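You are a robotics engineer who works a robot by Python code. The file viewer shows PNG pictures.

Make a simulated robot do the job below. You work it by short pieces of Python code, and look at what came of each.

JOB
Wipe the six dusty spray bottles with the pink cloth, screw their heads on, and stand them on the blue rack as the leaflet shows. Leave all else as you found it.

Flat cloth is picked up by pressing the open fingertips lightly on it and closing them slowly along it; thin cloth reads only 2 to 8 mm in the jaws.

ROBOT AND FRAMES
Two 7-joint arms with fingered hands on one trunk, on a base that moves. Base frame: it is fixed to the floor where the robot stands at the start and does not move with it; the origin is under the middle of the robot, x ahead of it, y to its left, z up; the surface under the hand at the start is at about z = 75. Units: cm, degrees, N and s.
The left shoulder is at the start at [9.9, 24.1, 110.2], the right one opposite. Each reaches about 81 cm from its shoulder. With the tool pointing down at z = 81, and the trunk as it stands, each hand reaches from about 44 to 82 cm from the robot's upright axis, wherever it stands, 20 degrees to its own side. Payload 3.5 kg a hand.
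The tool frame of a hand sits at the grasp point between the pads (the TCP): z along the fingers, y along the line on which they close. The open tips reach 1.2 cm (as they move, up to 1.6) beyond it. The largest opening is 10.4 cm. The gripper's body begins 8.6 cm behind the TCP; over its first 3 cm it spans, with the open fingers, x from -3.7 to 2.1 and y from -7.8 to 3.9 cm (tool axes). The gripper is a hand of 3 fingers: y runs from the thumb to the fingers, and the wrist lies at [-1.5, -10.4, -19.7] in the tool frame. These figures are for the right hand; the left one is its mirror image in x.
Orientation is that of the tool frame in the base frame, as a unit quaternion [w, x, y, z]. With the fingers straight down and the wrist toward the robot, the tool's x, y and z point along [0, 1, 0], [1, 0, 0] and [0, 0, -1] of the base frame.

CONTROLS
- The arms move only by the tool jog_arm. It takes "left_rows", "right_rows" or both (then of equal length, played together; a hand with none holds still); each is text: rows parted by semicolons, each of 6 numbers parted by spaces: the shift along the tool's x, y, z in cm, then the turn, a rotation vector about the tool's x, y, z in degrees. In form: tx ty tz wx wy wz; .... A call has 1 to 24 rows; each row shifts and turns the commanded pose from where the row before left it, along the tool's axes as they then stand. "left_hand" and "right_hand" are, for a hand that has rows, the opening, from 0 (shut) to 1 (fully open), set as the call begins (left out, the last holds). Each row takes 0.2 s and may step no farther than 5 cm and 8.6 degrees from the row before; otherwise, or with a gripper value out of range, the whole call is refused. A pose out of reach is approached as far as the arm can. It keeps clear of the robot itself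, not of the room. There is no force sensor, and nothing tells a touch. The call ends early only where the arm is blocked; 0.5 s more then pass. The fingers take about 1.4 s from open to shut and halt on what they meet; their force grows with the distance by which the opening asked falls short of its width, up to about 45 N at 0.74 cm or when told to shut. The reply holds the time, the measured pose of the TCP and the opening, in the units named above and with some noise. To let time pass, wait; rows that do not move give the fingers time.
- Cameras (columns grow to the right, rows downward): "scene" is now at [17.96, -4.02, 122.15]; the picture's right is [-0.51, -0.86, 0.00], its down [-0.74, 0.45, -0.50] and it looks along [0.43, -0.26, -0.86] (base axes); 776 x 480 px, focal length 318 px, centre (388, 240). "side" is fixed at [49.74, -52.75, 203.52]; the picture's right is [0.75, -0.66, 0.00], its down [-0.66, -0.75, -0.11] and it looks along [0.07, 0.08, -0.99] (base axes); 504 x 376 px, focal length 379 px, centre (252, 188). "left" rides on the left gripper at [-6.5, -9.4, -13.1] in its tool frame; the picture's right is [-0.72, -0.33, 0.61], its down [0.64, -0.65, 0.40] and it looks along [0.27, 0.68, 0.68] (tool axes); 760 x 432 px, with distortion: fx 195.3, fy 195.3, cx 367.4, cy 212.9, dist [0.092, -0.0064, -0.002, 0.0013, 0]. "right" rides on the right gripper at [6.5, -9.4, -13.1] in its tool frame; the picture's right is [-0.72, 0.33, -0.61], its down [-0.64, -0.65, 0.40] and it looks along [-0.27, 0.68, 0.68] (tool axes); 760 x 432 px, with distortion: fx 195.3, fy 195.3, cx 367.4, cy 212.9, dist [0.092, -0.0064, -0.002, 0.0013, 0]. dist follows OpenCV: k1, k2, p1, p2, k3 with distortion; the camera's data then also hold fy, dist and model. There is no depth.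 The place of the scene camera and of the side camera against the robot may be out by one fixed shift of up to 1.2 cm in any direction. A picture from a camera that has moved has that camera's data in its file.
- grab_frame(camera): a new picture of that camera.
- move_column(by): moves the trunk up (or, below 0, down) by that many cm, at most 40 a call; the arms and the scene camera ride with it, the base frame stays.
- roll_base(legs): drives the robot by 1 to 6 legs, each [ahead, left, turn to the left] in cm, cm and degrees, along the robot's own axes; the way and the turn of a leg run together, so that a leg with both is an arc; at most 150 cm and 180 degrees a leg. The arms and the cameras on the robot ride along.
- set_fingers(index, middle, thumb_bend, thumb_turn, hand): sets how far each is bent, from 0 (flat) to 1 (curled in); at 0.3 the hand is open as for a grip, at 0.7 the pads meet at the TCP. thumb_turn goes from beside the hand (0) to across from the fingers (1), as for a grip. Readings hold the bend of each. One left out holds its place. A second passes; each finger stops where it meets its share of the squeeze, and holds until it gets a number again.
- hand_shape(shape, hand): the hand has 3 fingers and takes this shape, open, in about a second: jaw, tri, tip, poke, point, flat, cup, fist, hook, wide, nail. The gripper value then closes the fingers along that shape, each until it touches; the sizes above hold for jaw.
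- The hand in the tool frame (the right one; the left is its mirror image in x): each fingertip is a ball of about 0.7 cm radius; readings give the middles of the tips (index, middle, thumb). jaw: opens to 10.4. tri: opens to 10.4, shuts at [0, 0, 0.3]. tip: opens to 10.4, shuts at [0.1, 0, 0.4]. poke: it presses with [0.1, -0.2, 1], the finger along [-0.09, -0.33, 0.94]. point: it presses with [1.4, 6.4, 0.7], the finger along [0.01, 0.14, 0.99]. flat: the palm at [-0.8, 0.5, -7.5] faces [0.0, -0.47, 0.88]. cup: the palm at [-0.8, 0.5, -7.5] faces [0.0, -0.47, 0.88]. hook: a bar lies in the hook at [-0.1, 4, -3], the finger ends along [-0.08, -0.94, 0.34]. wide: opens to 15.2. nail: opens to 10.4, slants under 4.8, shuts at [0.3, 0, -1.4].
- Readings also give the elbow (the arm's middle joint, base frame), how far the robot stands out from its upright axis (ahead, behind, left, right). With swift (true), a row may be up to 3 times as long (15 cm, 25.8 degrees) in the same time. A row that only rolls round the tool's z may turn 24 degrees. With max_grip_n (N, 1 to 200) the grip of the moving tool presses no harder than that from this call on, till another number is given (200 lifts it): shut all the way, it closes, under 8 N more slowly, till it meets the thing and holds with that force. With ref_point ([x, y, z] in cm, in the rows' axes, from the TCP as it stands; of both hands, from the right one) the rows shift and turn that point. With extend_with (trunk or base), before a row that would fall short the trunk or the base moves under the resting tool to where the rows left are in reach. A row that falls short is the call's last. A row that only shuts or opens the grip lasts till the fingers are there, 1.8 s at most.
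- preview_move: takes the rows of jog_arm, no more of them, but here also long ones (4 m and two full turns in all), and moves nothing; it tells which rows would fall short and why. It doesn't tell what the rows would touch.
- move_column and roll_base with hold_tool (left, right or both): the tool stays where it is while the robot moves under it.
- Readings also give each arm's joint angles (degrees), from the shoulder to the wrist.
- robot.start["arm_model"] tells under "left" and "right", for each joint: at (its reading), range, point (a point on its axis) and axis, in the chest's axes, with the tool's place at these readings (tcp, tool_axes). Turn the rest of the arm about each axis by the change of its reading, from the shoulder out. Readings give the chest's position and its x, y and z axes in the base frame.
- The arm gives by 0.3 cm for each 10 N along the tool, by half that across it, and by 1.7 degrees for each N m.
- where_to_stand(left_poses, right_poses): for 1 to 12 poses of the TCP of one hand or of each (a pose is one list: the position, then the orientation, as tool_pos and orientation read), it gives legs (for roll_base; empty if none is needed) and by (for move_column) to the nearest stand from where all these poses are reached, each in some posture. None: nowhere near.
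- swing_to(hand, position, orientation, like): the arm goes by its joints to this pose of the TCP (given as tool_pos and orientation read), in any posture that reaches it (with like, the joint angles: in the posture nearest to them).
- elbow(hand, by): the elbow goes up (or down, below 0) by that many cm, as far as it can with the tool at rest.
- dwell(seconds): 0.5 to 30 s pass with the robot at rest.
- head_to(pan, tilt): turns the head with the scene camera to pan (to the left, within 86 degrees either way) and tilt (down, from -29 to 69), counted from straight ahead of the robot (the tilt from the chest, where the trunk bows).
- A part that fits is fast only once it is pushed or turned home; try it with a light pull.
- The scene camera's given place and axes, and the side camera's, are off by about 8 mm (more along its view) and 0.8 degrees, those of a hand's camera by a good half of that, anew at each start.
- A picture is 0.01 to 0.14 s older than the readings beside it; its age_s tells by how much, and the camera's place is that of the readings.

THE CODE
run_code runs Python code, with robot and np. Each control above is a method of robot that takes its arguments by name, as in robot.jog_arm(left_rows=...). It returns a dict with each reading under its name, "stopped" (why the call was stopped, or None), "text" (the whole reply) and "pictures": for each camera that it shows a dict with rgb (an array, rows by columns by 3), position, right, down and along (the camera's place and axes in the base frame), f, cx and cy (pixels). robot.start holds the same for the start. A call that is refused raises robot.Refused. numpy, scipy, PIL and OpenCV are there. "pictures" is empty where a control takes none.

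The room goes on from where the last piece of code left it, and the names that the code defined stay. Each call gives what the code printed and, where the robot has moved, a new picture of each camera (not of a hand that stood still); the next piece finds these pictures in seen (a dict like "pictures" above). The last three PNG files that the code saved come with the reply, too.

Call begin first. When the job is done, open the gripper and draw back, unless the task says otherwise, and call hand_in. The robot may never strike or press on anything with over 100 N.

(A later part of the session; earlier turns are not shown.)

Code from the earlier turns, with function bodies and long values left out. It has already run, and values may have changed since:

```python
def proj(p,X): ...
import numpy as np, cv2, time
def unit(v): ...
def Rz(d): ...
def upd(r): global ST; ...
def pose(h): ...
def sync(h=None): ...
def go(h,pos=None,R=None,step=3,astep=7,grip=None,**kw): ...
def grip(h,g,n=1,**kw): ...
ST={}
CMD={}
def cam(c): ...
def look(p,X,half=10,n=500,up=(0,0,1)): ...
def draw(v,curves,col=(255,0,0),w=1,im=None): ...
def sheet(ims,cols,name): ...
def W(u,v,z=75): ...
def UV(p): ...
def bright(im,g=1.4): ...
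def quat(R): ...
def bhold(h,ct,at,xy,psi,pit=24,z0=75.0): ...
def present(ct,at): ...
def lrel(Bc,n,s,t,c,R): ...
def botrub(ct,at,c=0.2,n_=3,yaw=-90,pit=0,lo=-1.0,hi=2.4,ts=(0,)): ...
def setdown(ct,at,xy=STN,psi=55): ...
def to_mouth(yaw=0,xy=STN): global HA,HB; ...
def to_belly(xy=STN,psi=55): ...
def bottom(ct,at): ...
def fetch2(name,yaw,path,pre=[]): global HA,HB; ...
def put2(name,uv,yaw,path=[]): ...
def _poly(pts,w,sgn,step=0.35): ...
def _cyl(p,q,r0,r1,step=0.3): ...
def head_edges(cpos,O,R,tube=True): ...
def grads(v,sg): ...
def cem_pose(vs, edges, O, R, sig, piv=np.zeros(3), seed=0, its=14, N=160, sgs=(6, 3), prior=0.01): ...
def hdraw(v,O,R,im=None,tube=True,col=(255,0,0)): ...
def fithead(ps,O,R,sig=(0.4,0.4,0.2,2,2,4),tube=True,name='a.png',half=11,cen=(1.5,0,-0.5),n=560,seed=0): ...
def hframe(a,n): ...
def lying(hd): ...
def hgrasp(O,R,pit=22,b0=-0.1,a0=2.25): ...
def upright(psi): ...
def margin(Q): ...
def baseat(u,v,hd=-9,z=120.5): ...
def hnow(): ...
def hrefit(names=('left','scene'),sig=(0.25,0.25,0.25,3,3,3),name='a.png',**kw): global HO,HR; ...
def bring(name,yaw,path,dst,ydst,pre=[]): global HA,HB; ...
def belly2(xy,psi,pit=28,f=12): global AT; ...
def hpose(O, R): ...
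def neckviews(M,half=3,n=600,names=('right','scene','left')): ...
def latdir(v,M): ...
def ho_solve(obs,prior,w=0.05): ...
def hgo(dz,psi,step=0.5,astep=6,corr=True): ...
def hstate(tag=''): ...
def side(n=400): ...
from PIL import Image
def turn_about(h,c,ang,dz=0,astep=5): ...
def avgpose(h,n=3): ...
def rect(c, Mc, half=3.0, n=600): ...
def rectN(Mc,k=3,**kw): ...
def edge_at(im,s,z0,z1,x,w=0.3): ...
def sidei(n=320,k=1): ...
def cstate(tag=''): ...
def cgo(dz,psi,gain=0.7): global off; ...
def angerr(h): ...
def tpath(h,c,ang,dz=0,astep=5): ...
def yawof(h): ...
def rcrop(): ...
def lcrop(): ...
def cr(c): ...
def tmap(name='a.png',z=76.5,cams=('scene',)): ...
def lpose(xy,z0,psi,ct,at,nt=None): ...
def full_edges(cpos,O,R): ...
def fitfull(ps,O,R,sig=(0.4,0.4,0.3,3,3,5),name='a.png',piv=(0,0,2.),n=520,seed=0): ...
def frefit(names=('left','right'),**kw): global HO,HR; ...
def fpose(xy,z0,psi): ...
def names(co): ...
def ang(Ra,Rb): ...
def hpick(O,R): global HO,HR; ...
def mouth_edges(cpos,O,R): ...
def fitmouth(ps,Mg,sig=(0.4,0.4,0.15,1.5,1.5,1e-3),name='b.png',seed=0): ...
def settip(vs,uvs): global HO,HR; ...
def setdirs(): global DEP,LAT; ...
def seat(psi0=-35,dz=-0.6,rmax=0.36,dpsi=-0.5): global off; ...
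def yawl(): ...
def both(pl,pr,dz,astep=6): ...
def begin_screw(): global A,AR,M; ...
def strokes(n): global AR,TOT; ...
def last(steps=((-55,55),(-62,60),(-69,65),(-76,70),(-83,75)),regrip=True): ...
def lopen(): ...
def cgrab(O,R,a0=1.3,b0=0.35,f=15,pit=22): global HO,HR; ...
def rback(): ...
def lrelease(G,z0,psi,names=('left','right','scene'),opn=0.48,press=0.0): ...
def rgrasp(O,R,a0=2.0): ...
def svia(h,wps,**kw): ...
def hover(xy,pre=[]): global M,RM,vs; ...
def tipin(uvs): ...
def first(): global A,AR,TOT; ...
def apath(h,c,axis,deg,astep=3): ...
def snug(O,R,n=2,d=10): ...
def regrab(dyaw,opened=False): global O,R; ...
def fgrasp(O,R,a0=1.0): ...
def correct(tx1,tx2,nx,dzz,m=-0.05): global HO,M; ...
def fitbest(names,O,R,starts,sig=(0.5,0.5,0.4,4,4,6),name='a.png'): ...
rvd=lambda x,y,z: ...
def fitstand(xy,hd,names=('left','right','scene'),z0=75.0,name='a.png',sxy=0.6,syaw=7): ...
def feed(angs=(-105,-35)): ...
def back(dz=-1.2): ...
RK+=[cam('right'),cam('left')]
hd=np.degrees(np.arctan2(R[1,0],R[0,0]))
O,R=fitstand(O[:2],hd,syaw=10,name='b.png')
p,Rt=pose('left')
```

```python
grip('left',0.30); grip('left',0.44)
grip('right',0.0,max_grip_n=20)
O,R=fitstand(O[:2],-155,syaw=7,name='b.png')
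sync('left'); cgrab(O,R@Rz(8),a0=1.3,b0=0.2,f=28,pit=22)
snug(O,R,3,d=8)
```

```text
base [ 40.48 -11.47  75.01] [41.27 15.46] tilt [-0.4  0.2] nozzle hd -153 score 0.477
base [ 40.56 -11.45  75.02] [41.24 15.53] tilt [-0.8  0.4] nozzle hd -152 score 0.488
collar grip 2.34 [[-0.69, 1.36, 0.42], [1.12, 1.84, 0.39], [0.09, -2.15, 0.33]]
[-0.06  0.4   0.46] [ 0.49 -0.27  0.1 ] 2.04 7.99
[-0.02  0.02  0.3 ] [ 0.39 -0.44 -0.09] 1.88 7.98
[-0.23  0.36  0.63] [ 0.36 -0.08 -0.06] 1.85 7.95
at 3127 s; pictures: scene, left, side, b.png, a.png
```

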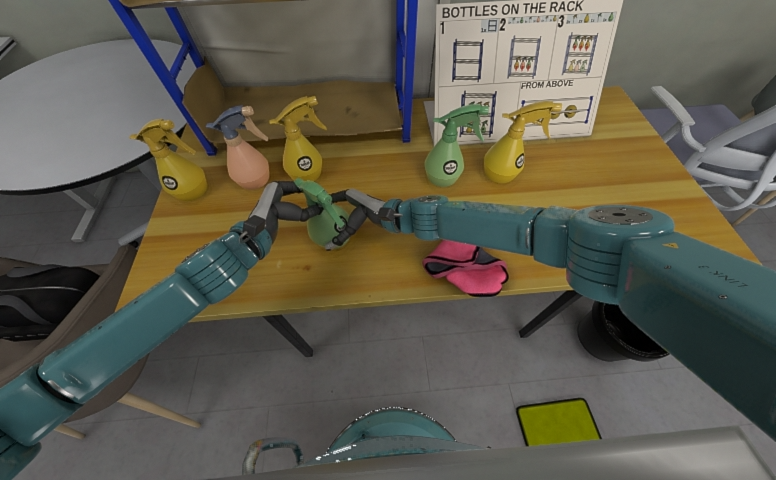

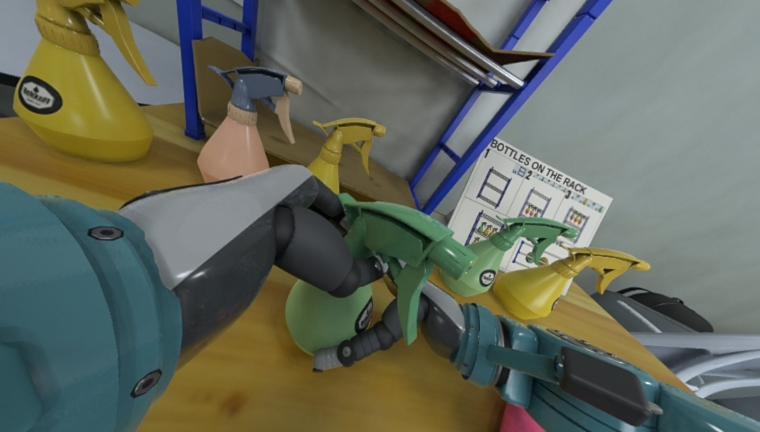

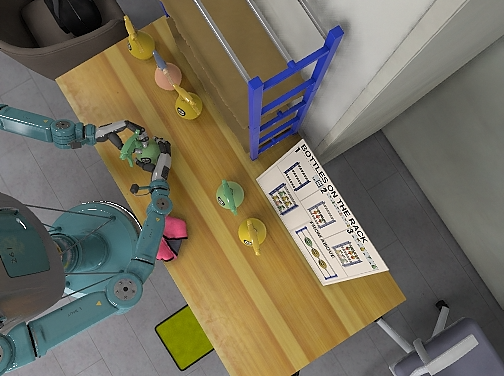

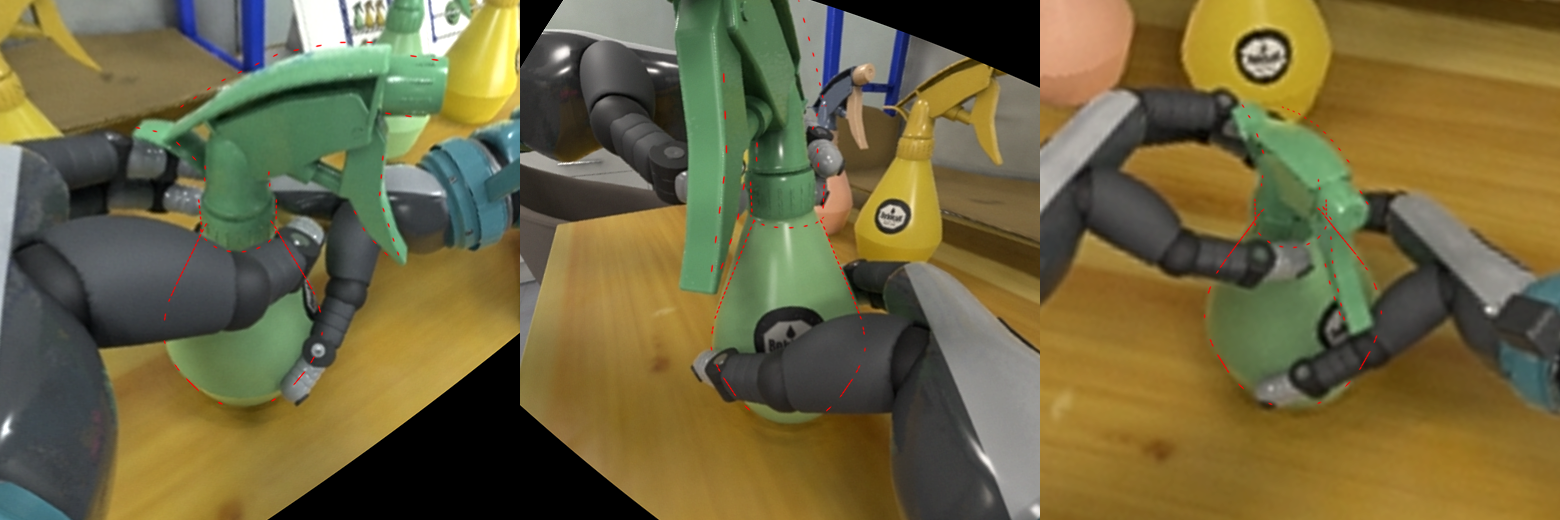

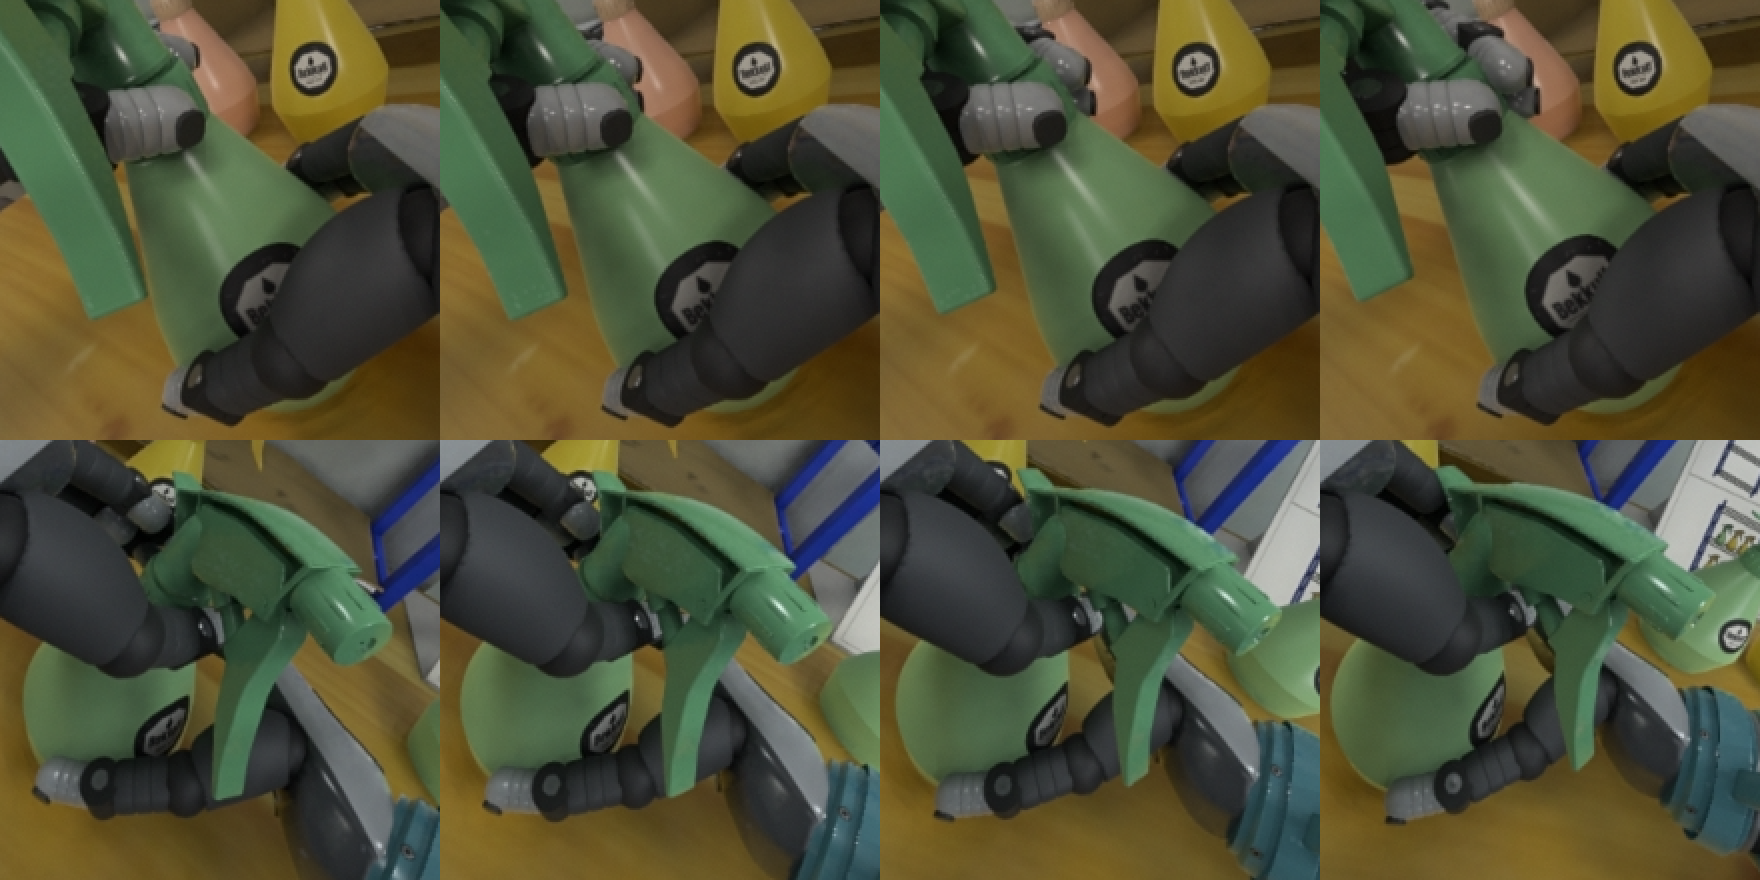

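```python
grip('left',0.30); grip('left',0.44)
O,R=fitstand(O[:2],-162,syaw=7,name='b.png')
p,Rt=pose('left'); print(np.round([R.T@(p+Rt@np.array(t)-O) for t in ST['left_fingertips']],1)); print(ST['left_joint angles'])
sync('left'); cgrab(O,R,a0=1.35,b0=0.1,f=15,pit=27)
rback()
go('left',CMD['left'][0]+[0,0,1.5],step=0.5)
O,R=frefit(('left','right','scene'),sig=(0.4,0.4,0.3,3,3,5))
```

```text
base [ 40.59 -11.42  75.  ] [41.21 15.55] tilt [-0.3  0. ] nozzle hd -161 score 0.470
base [ 40.64 -11.42  75.  ] [41.21 15.6 ] tilt [-0.6  0. ] nozzle hd -161 score 0.475
[[-2.6  0.9  1.6]
 [-2.9  0.3 -0.1]
 [ 3.3 -0.1  1.1]]
[26.5, 39.6, -48.9, 105.8, -6.6, -23.3, 126.1]
collar grip 2.5 [[-0.61, 1.24, 0.37], [1.08, 1.64, 0.47], [0.04, -2.74, 0.26]]
base [ 40.64 -11.94  76.46] [41.72 15.68] tilt [-1.8  4.2] nozzle hd -151 score 0.540
HO [ 1.41 -0.27  0.28] a [-0.86 -0.01 -0.52] n [-0.08 -0.99  0.15]
at 3140 s; pictures: scene, right, left, side, b.png, a.png
```

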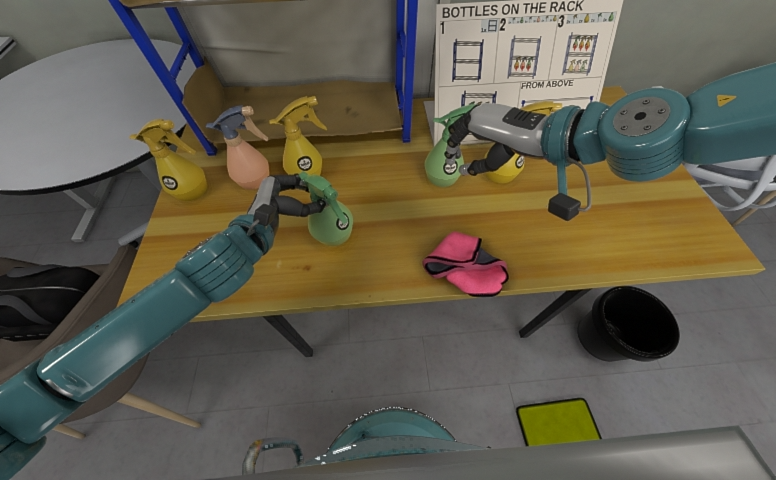

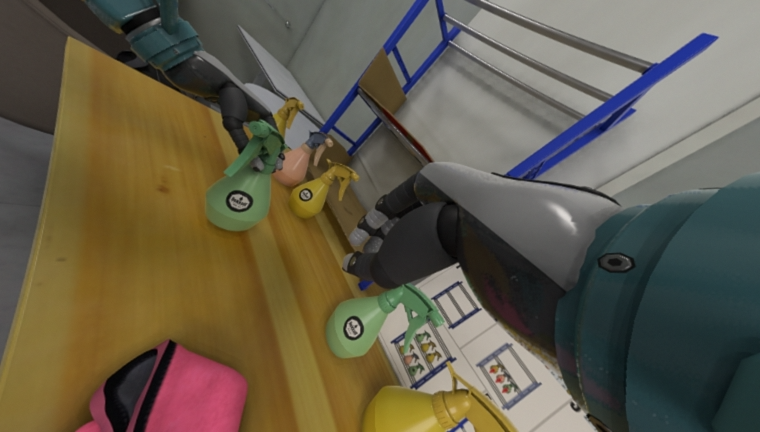

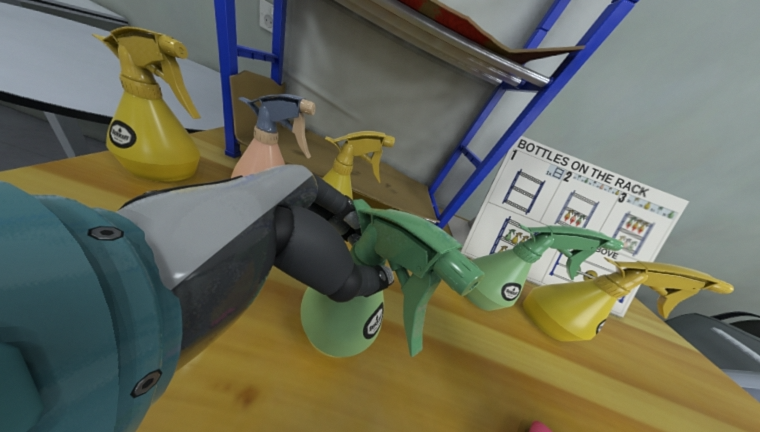

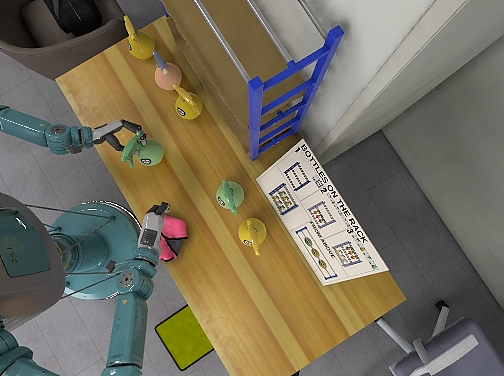

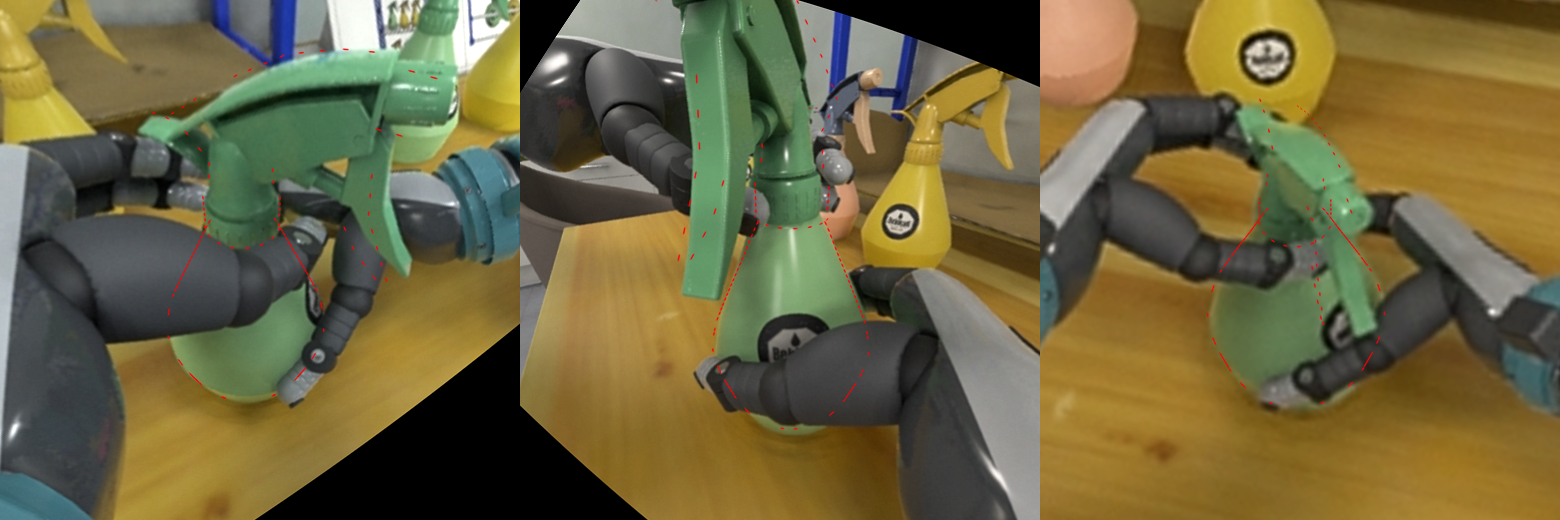

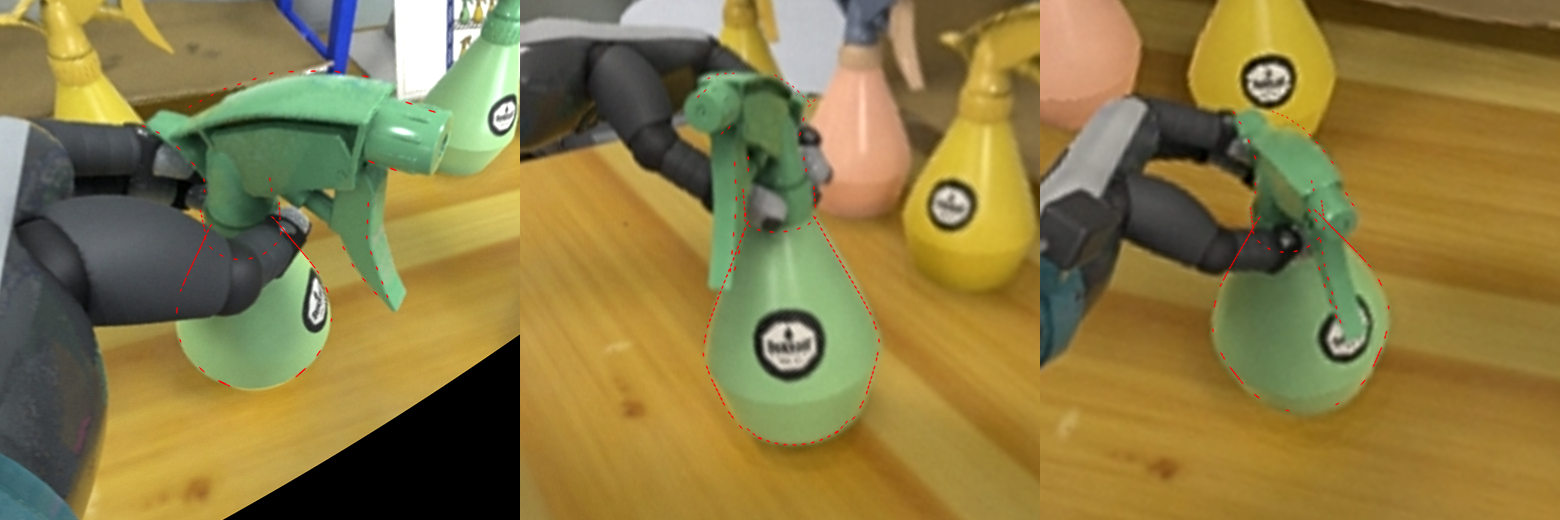

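```python
print(cam('right')['position'],np.degrees(np.arctan2(*(cam('right')['position']-O)[1::-1])))
HP=ST['head pan, tilt']; print(HP, ST['left_finger_gap'])
r=upd(robot.head_to(pan=8,tilt=15))
S1=cam('scene'); RK+=[S1,cam('left'),cam('right')]
for i,p in enumerate(RK): print(i,p['rgb'].shape,np.round(UV(p['position']),1),round(p['position'][2],1))
Image.fromarray(S1['rgb']).resize((1552,960),Image.LANCZOS).save('a.png')
```

```text
[ 18.41 -36.34 106.42] -130.87851622054714
[-5.0, 57.9] 2.2
0 (432, 760, 3) [31.1 25.2] 102.5
1 (432, 760, 3) [30.  15.6] 102.0
2 (480, 776, 3) [ 50.5 -23.3] 133.5
3 (432, 760, 3) [69.2 -2.5] 106.2
4 (432, 760, 3) [27.3 17.8] 110.2
5 (432, 760, 3) [65.5  4.5] 106.4
6 (480, 776, 3) [ 46.8 -16.2] 133.5
7 (432, 760, 3) [47.3  4.5] 90.9
8 (432, 760, 3) [16.3 -2.6] 108.5
9 (480, 776, 3) [ 48.5 -19.8] 140.2
10 (432, 760, 3) [37.7  2.9] 101.4
11 (432, 760, 3) [69.3 -2.5] 106.4
at 3142 s; pictures: scene, side, a.png
```

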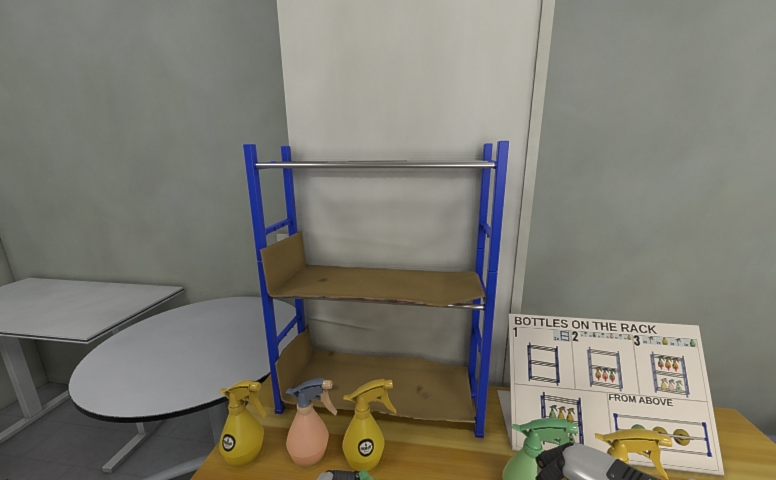

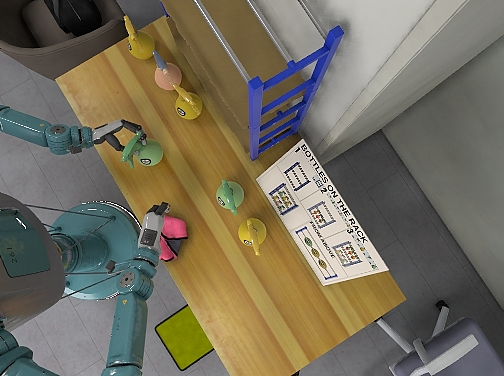

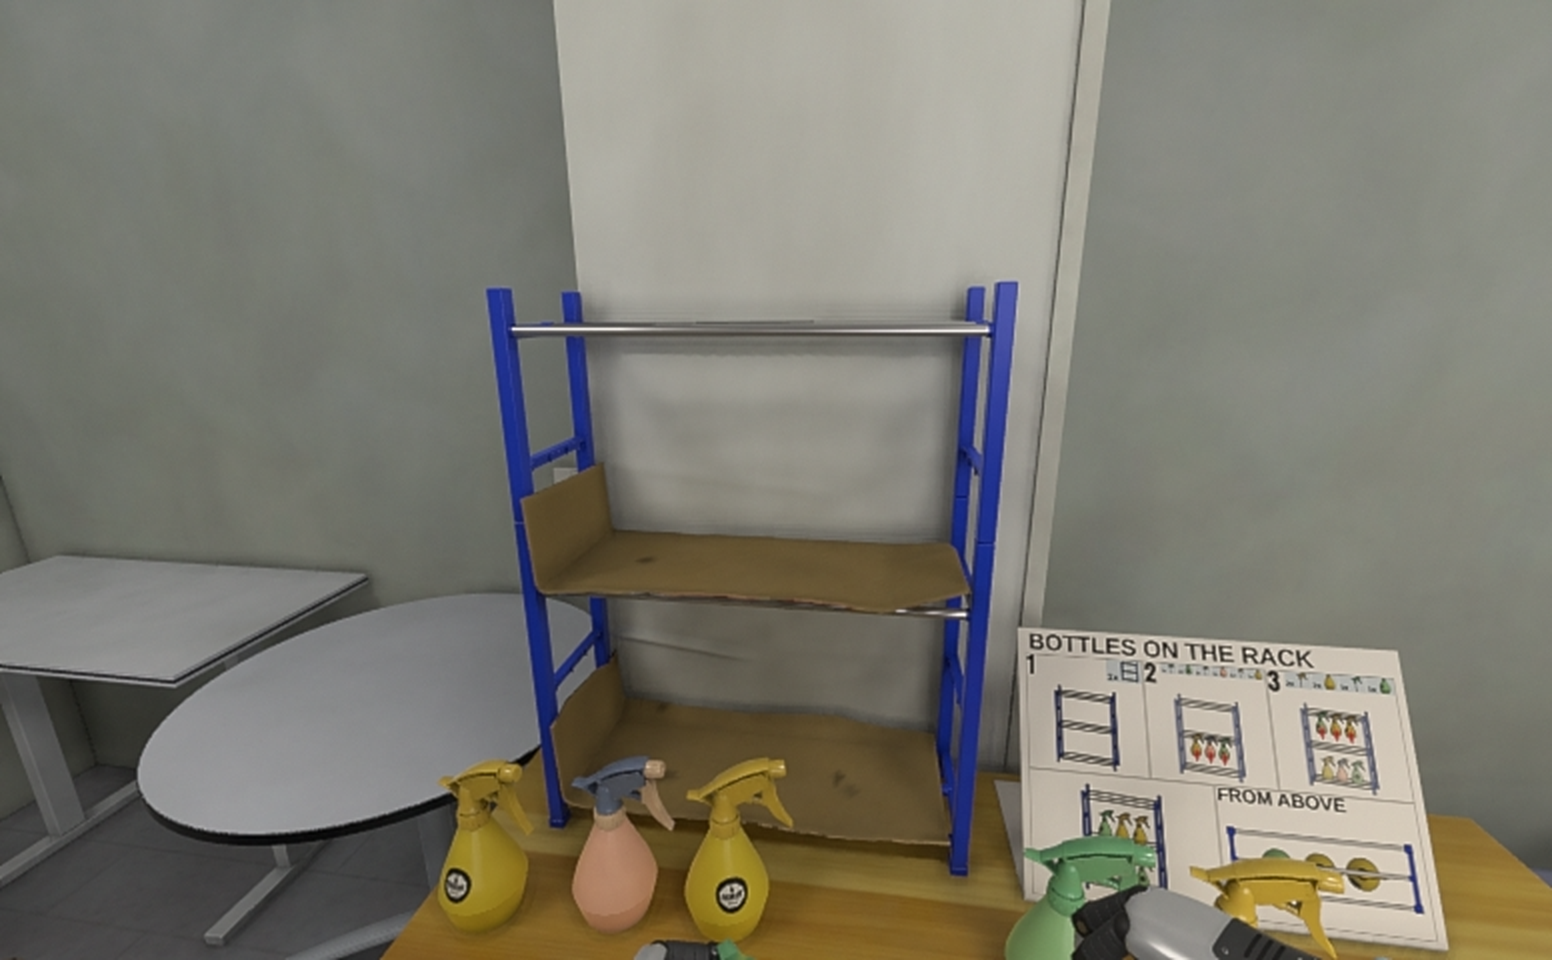

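```python
import cv2
from PIL import ImageDraw
F0=W(10.7,42.4,0); F1=W(61.2,44.2,0); EX=unit(F1-F0); EY=np.array([-EX[1],EX[0],0]); print(F0,F1,EX,EY,np.degrees(np.arctan2(EX[1],EX[0])))
def RP(a,b,z): return F0+a*EX+b*EY+np.array([0,0,z])
def RC(X): return np.array([(X-F0)@EX,(X-F0)@EY,X[2]])
def projN(p,X):
    d=X-np.array(p['position']); x=d@np.array(p['right']); y=d@np.array(p['down']); z=d@np.array(p['along'])
    return x,y,z
print(np.array(proj(RK[7],np.array([RP(0,0,80),RP(10,0,80)]))))
def rect(p,fn,A,Bv,s=12):
    a=np.arange(A[0],A[1],1/s); b=np.arange(Bv[1],Bv[0],-1/s)
    aa,bb=np.meshgrid(a,b); X=fn(aa.ravel()[:,None],bb.ravel()[:,None])
    uv=np.array(proj(p,X)).reshape(len(b),len(a),2).astype(np.float32)
    im=cv2.remap(p['rgb'],uv[...,0],uv[...,1],cv2.INTER_CUBIC)
    im=Image.fromarray(bright(im,1.4)); d=ImageDraw.Draw(im)
    for t in range(int(np.ceil(A[0]/5)*5),int(A[1]),5): d.line([((t-A[0])*s,0),((t-A[0])*s,im.size[1])],fill=(255,255,255) if t%10==0 else (150,150,150)); d.text(((t-A[0])*s+2,2),str(t),fill=(255,0,0))
    for t in range(int(np.ceil(Bv[0]/5)*5),int(Bv[1]),5): d.line([(0,(Bv[1]-t)*s),(im.size[0],(Bv[1]-t)*s)],fill=(255,255,255) if t%10==0 else (150,150,150)); d.text((2,(Bv[1]-t)*s+1),str(t),fill=(255,0,0))
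    return np.array(im)
def front(b): return lambda a,z: F0+a*EX+b*EY+z*np.array([0,0,1.])
sheet([rect(RK[i],front(1.0),(-4,56),(72,122),11) for i in (9,7,10,5,4,11)],3,'a.png')
```

```text
[71.83 14.57  0.  ] [ 65.8 -35.6   0. ] [-0.12 -0.99  0.  ] [ 0.99 -0.12  0.  ] -96.85863839481229
[[261.96 173.32]
 [298.05 162.05]]
at 3142 s; pictures: a.png
```

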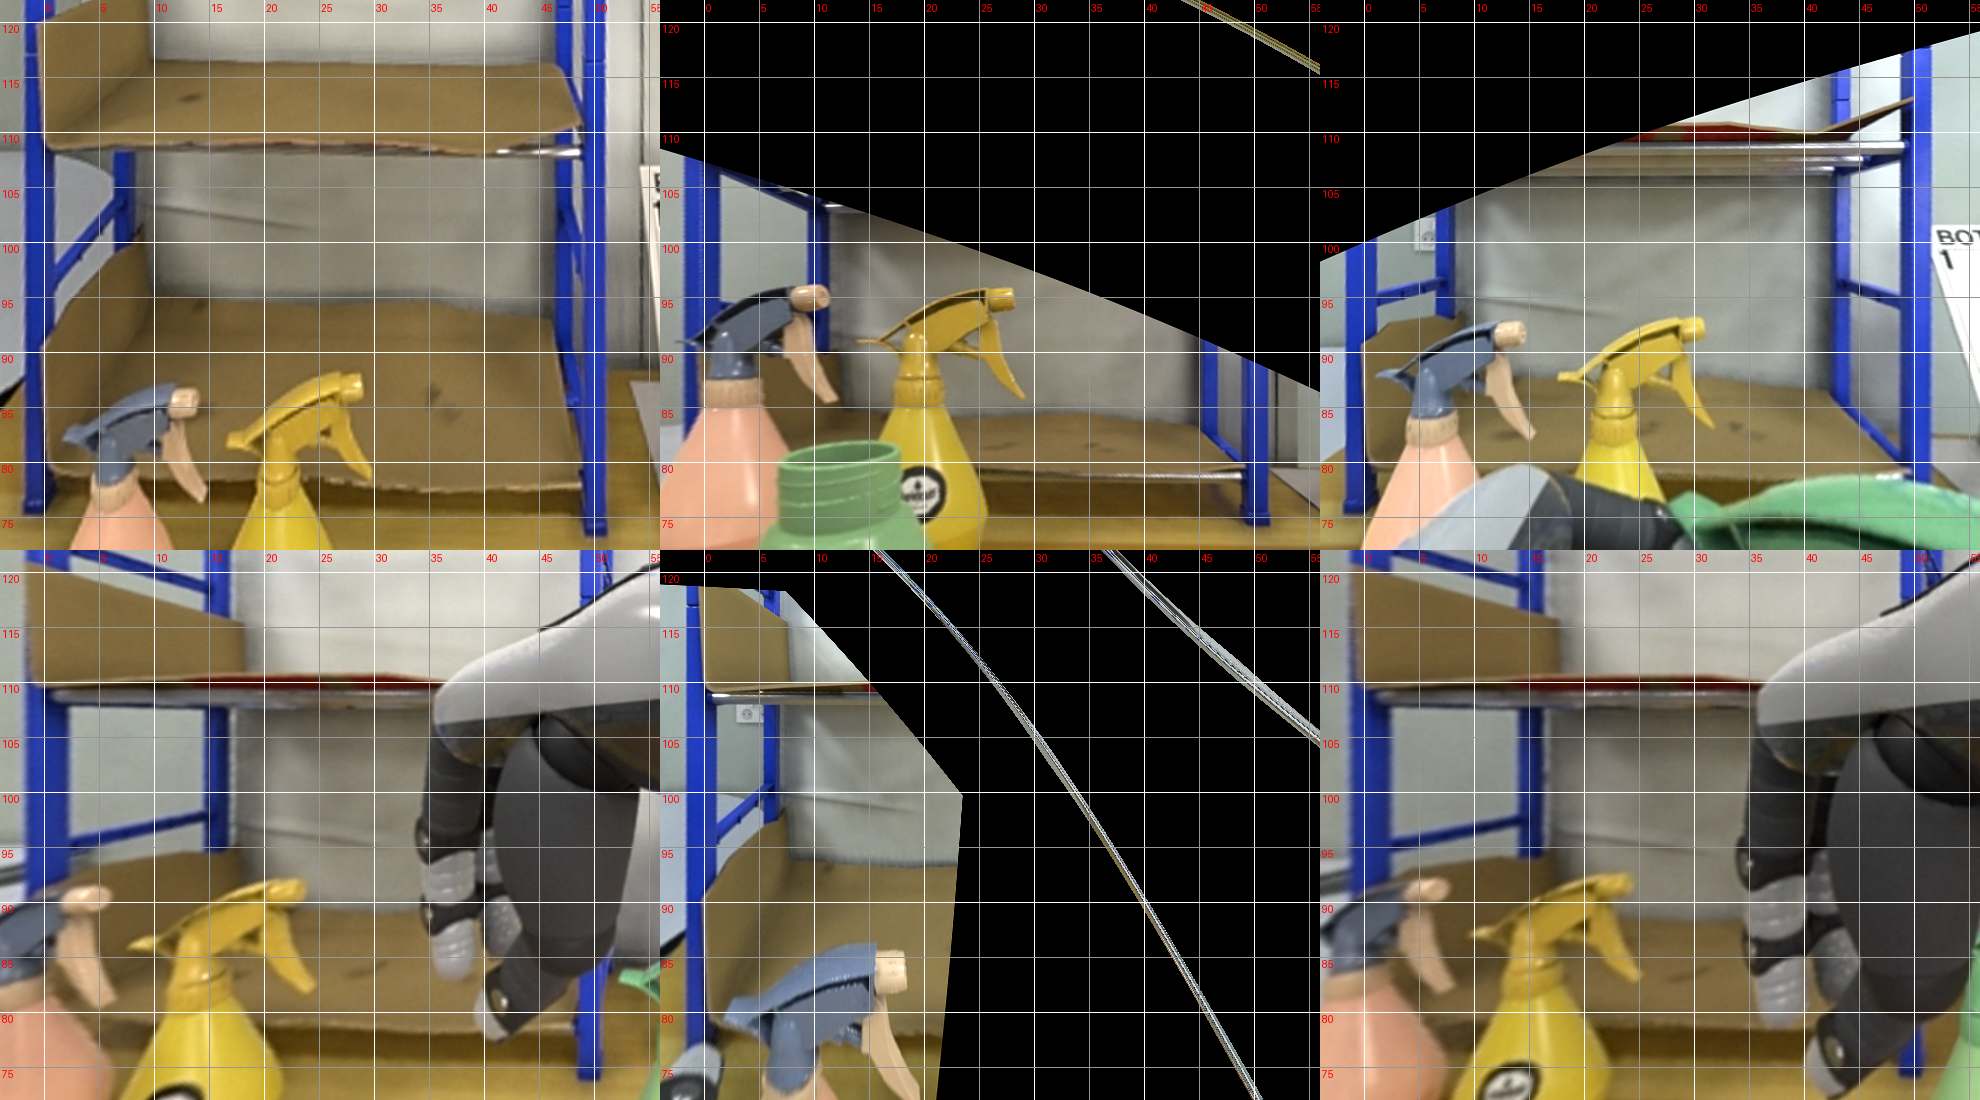

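```python
def topv(z): return lambda u,v: W(0,0,0)+u*(W(1,0,0)-W(0,0,0))+v*(W(0,1,0)-W(0,0,0))+np.array([0,0,z])
SD=cam('side')
sheet([rect(p,topv(75.0),(4,68),(36,64),15) for p in (RK[9],RK[6],RK[7],RK[5])],2,'a.png')
sheet([rect(p,topv(79.8),(4,68),(36,64),15) for p in (RK[9],RK[6],RK[10],RK[5],RK[4],RK[0])],2,'b.png')
sheet([rect(p,topv(109.7),(4,68),(36,64),15) for p in (RK[9],SD)]+[rect(p,topv(108.5),(4,68),(36,64),15) for p in (RK[10],RK[0])]+[rect(p,topv(138.5),(4,68),(36,64),15) for p in (RK[11],SD)],2,'c.png')
```

```text
at 3142 s; pictures: a.png, b.png, c.png
```

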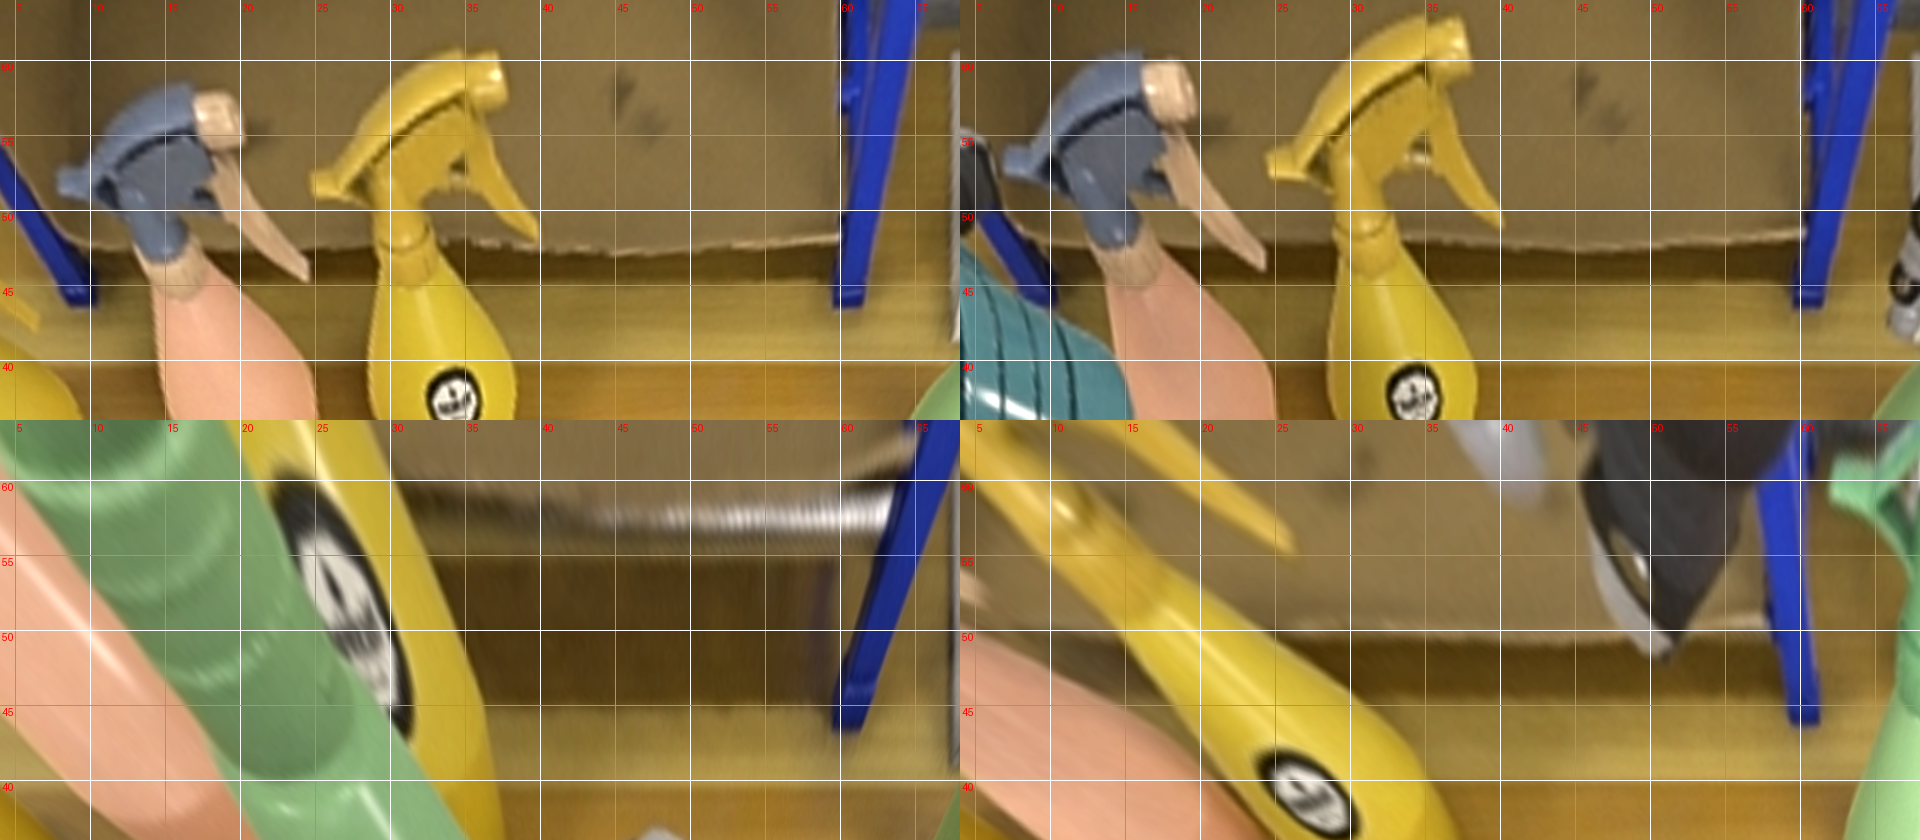

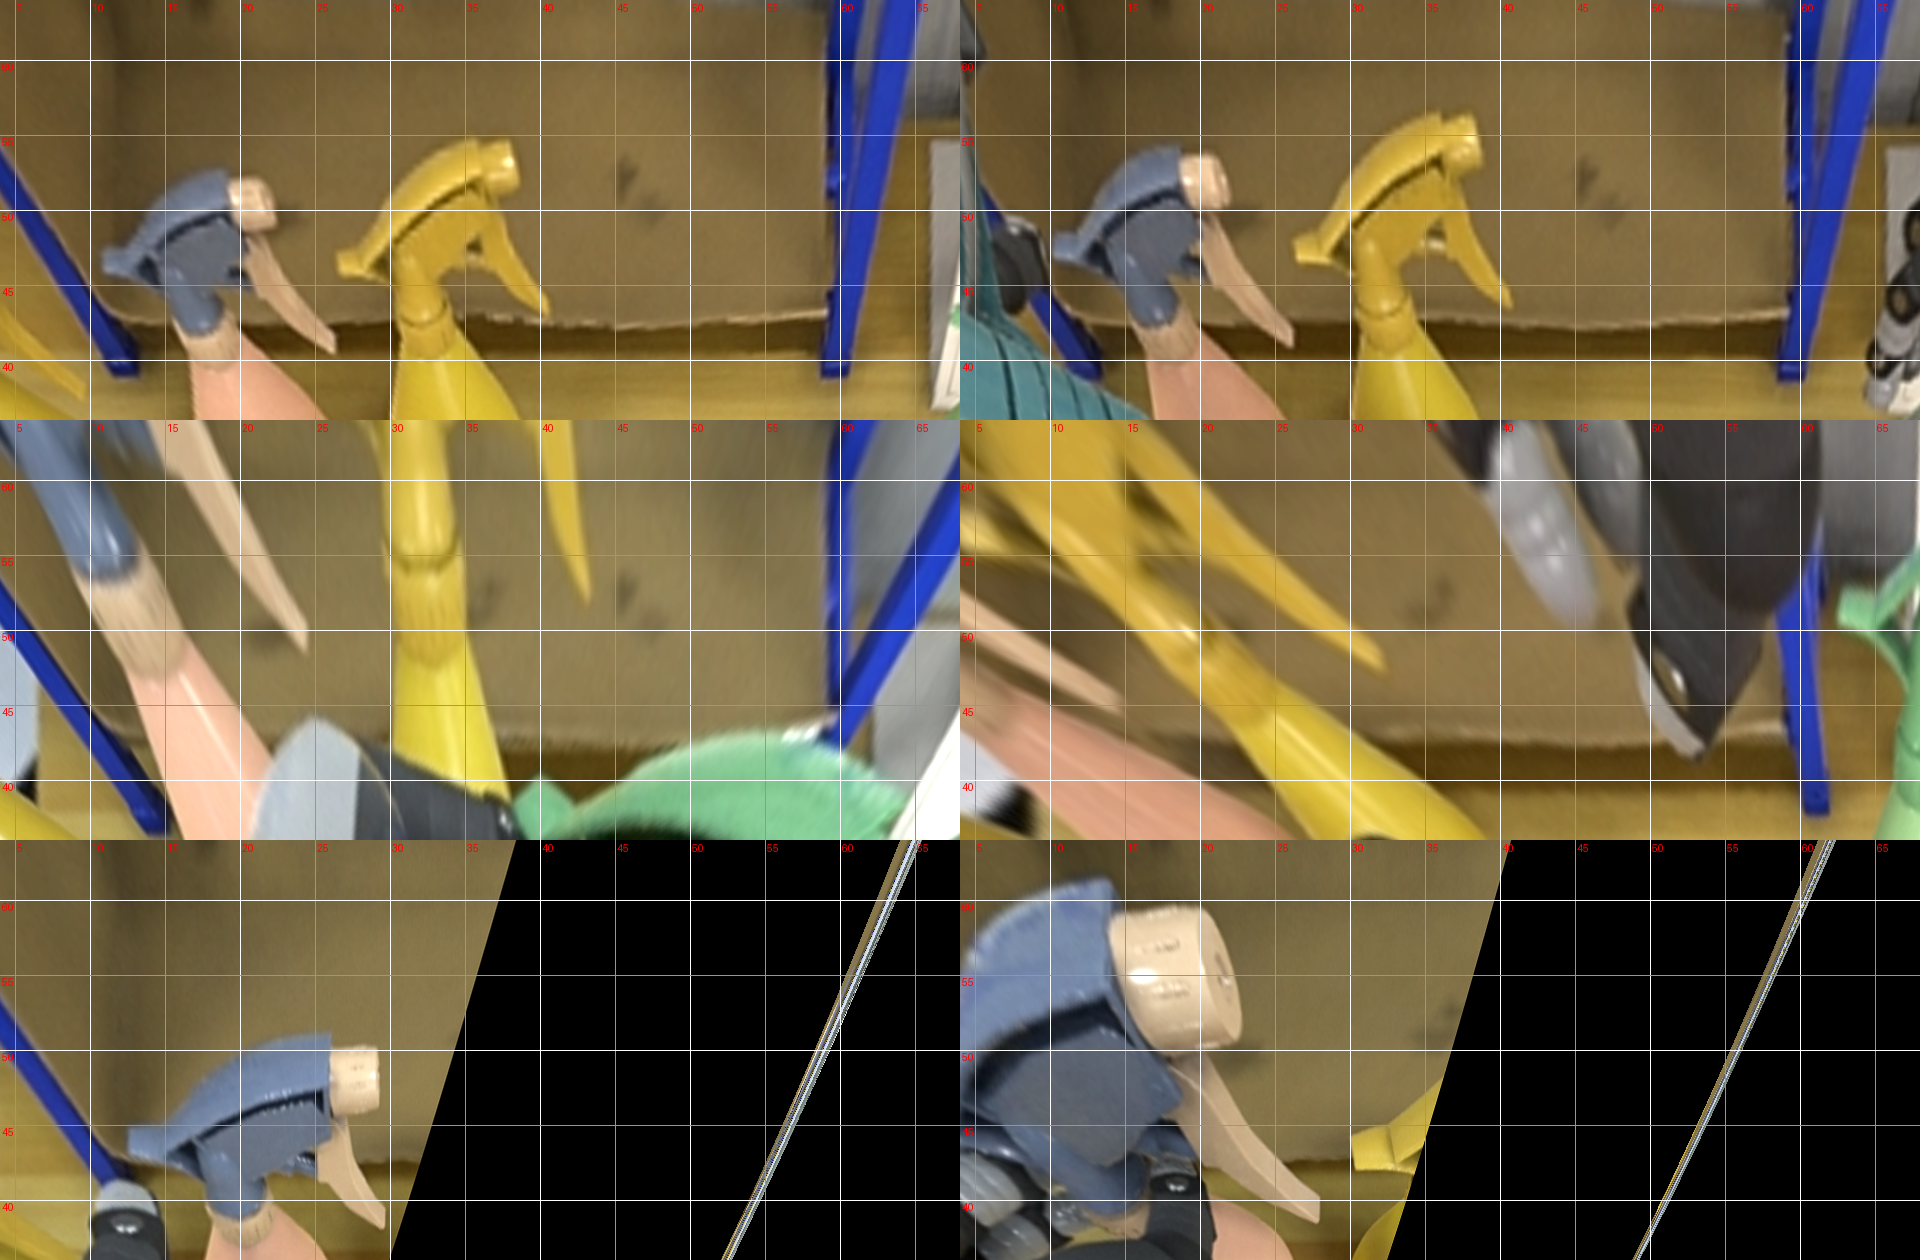

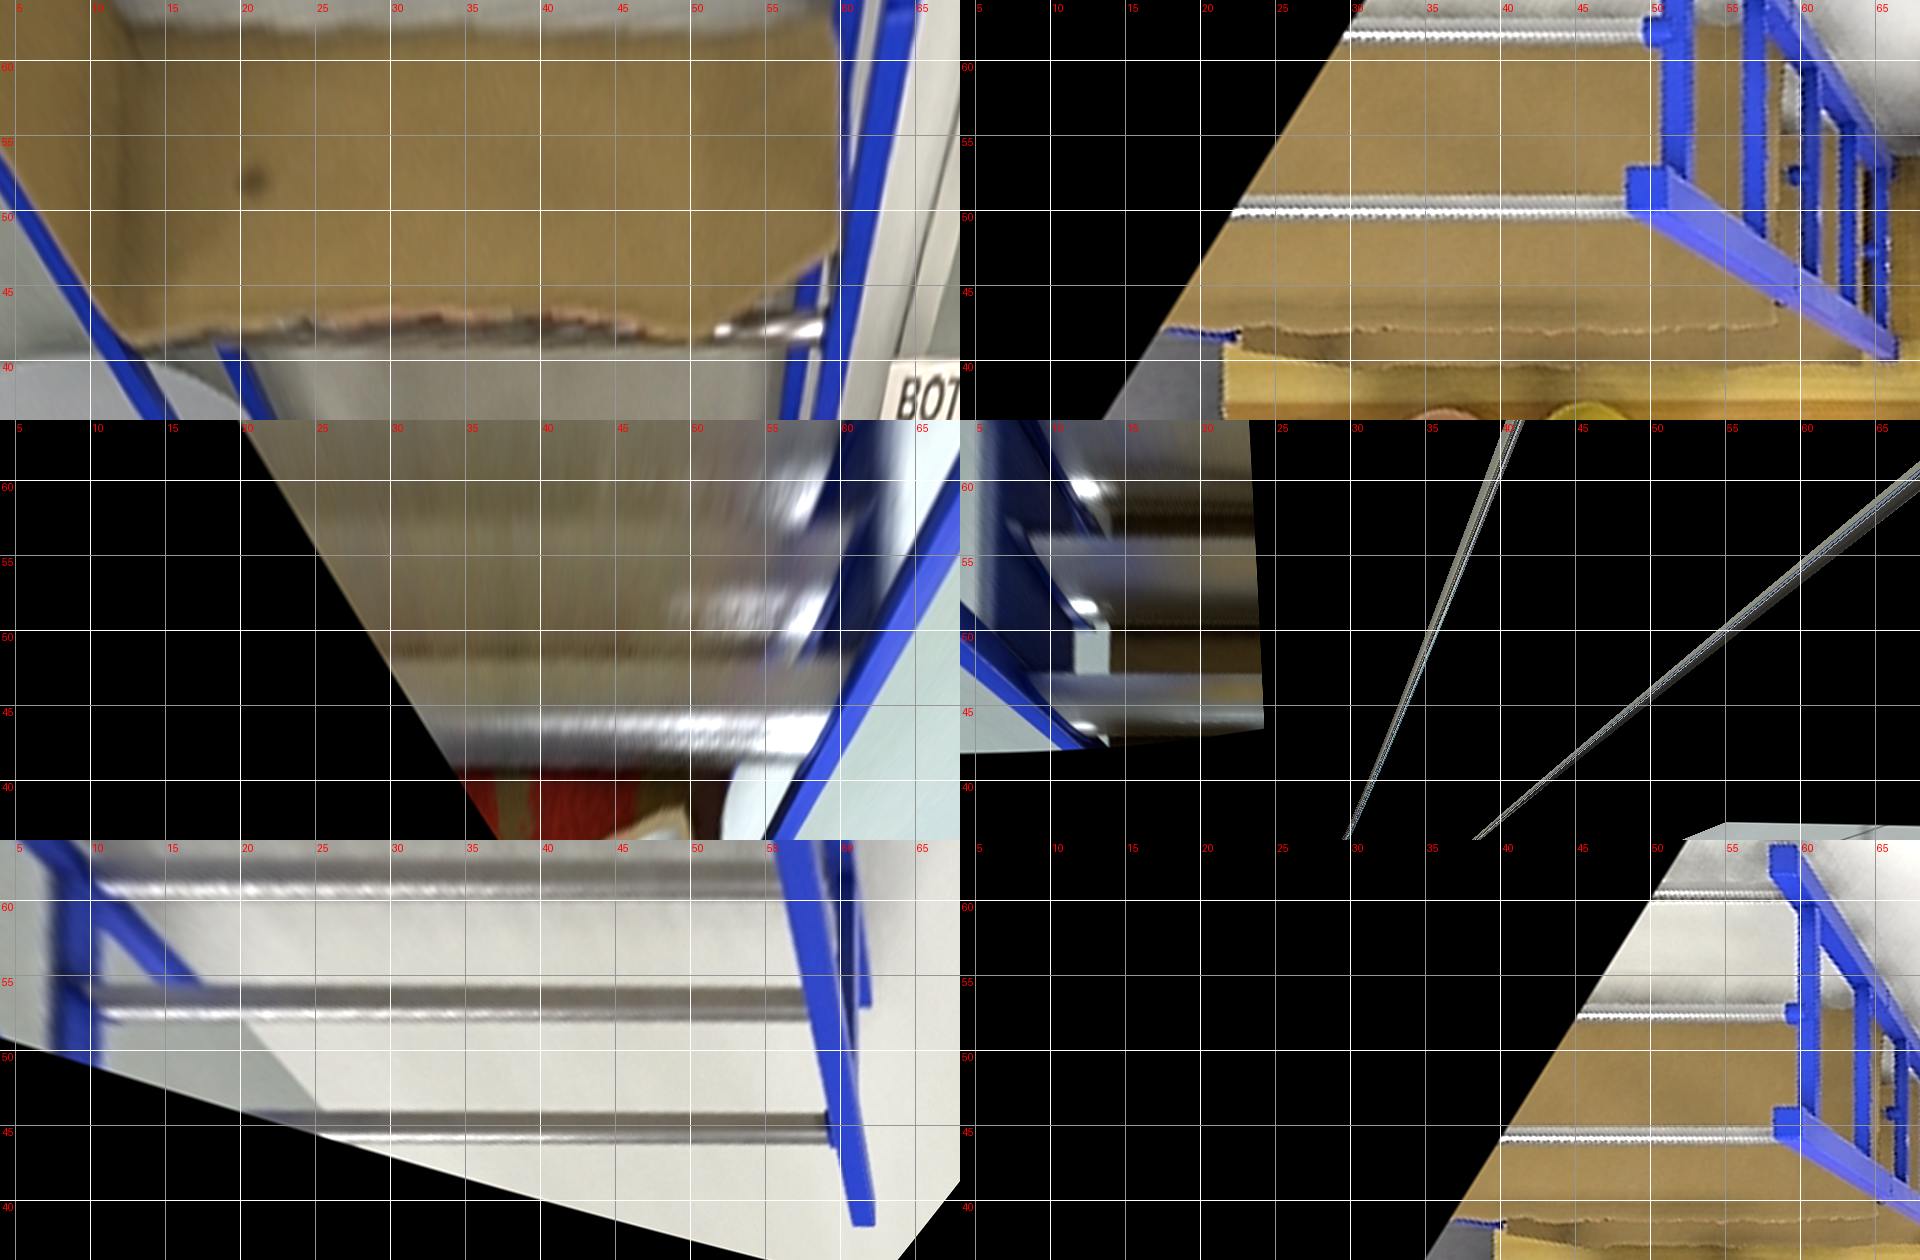

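```python
r=upd(robot.head_to(pan=8,tilt=45))
L=cam('left'); S=cam('scene'); Rr=cam('right'); SD=cam('side')
c=np.array(L['position']); ax=np.c_[L['right'],L['down'],L['along']]
def boxedges(c,ax,lo,hi):
    E=[]
    for k in range(3):
        i,j=[x for x in range(3) if x!=k]
        for a in (lo[i],hi[i]):
            for b in (lo[j],hi[j]):
                p=np.zeros(3);q=np.zeros(3);p[i]=q[i]=a;p[j]=q[j]=b;p[k]=lo[k];q[k]=hi[k]
                E.append(np.array([c+ax@p,c+ax@q]))
    return E
ims=[]
for p in (S,Rr,SD):
    v=look(p,c,7,560); ims.append(draw(v,boxedges(c,ax,(-2.1,-1.1,-2.2),(2.1,1.1,0)),(255,0,0),1,bright(v['rgb'],1.5)))
c2=np.array(Rr['position']); ax2=np.c_[Rr['right'],Rr['down'],Rr['along']]
for p in (S,L,SD):
    v=look(p,c2,7,560); ims.append(draw(v,boxedges(c2,ax2,(-2.1,-1.1,-2.2),(2.1,1.1,0)),(255,0,0),1,bright(v['rgb'],1.5)))
sheet(ims,3,'a.png')
```

```text
at 3143 s; pictures: scene, side, a.png
```

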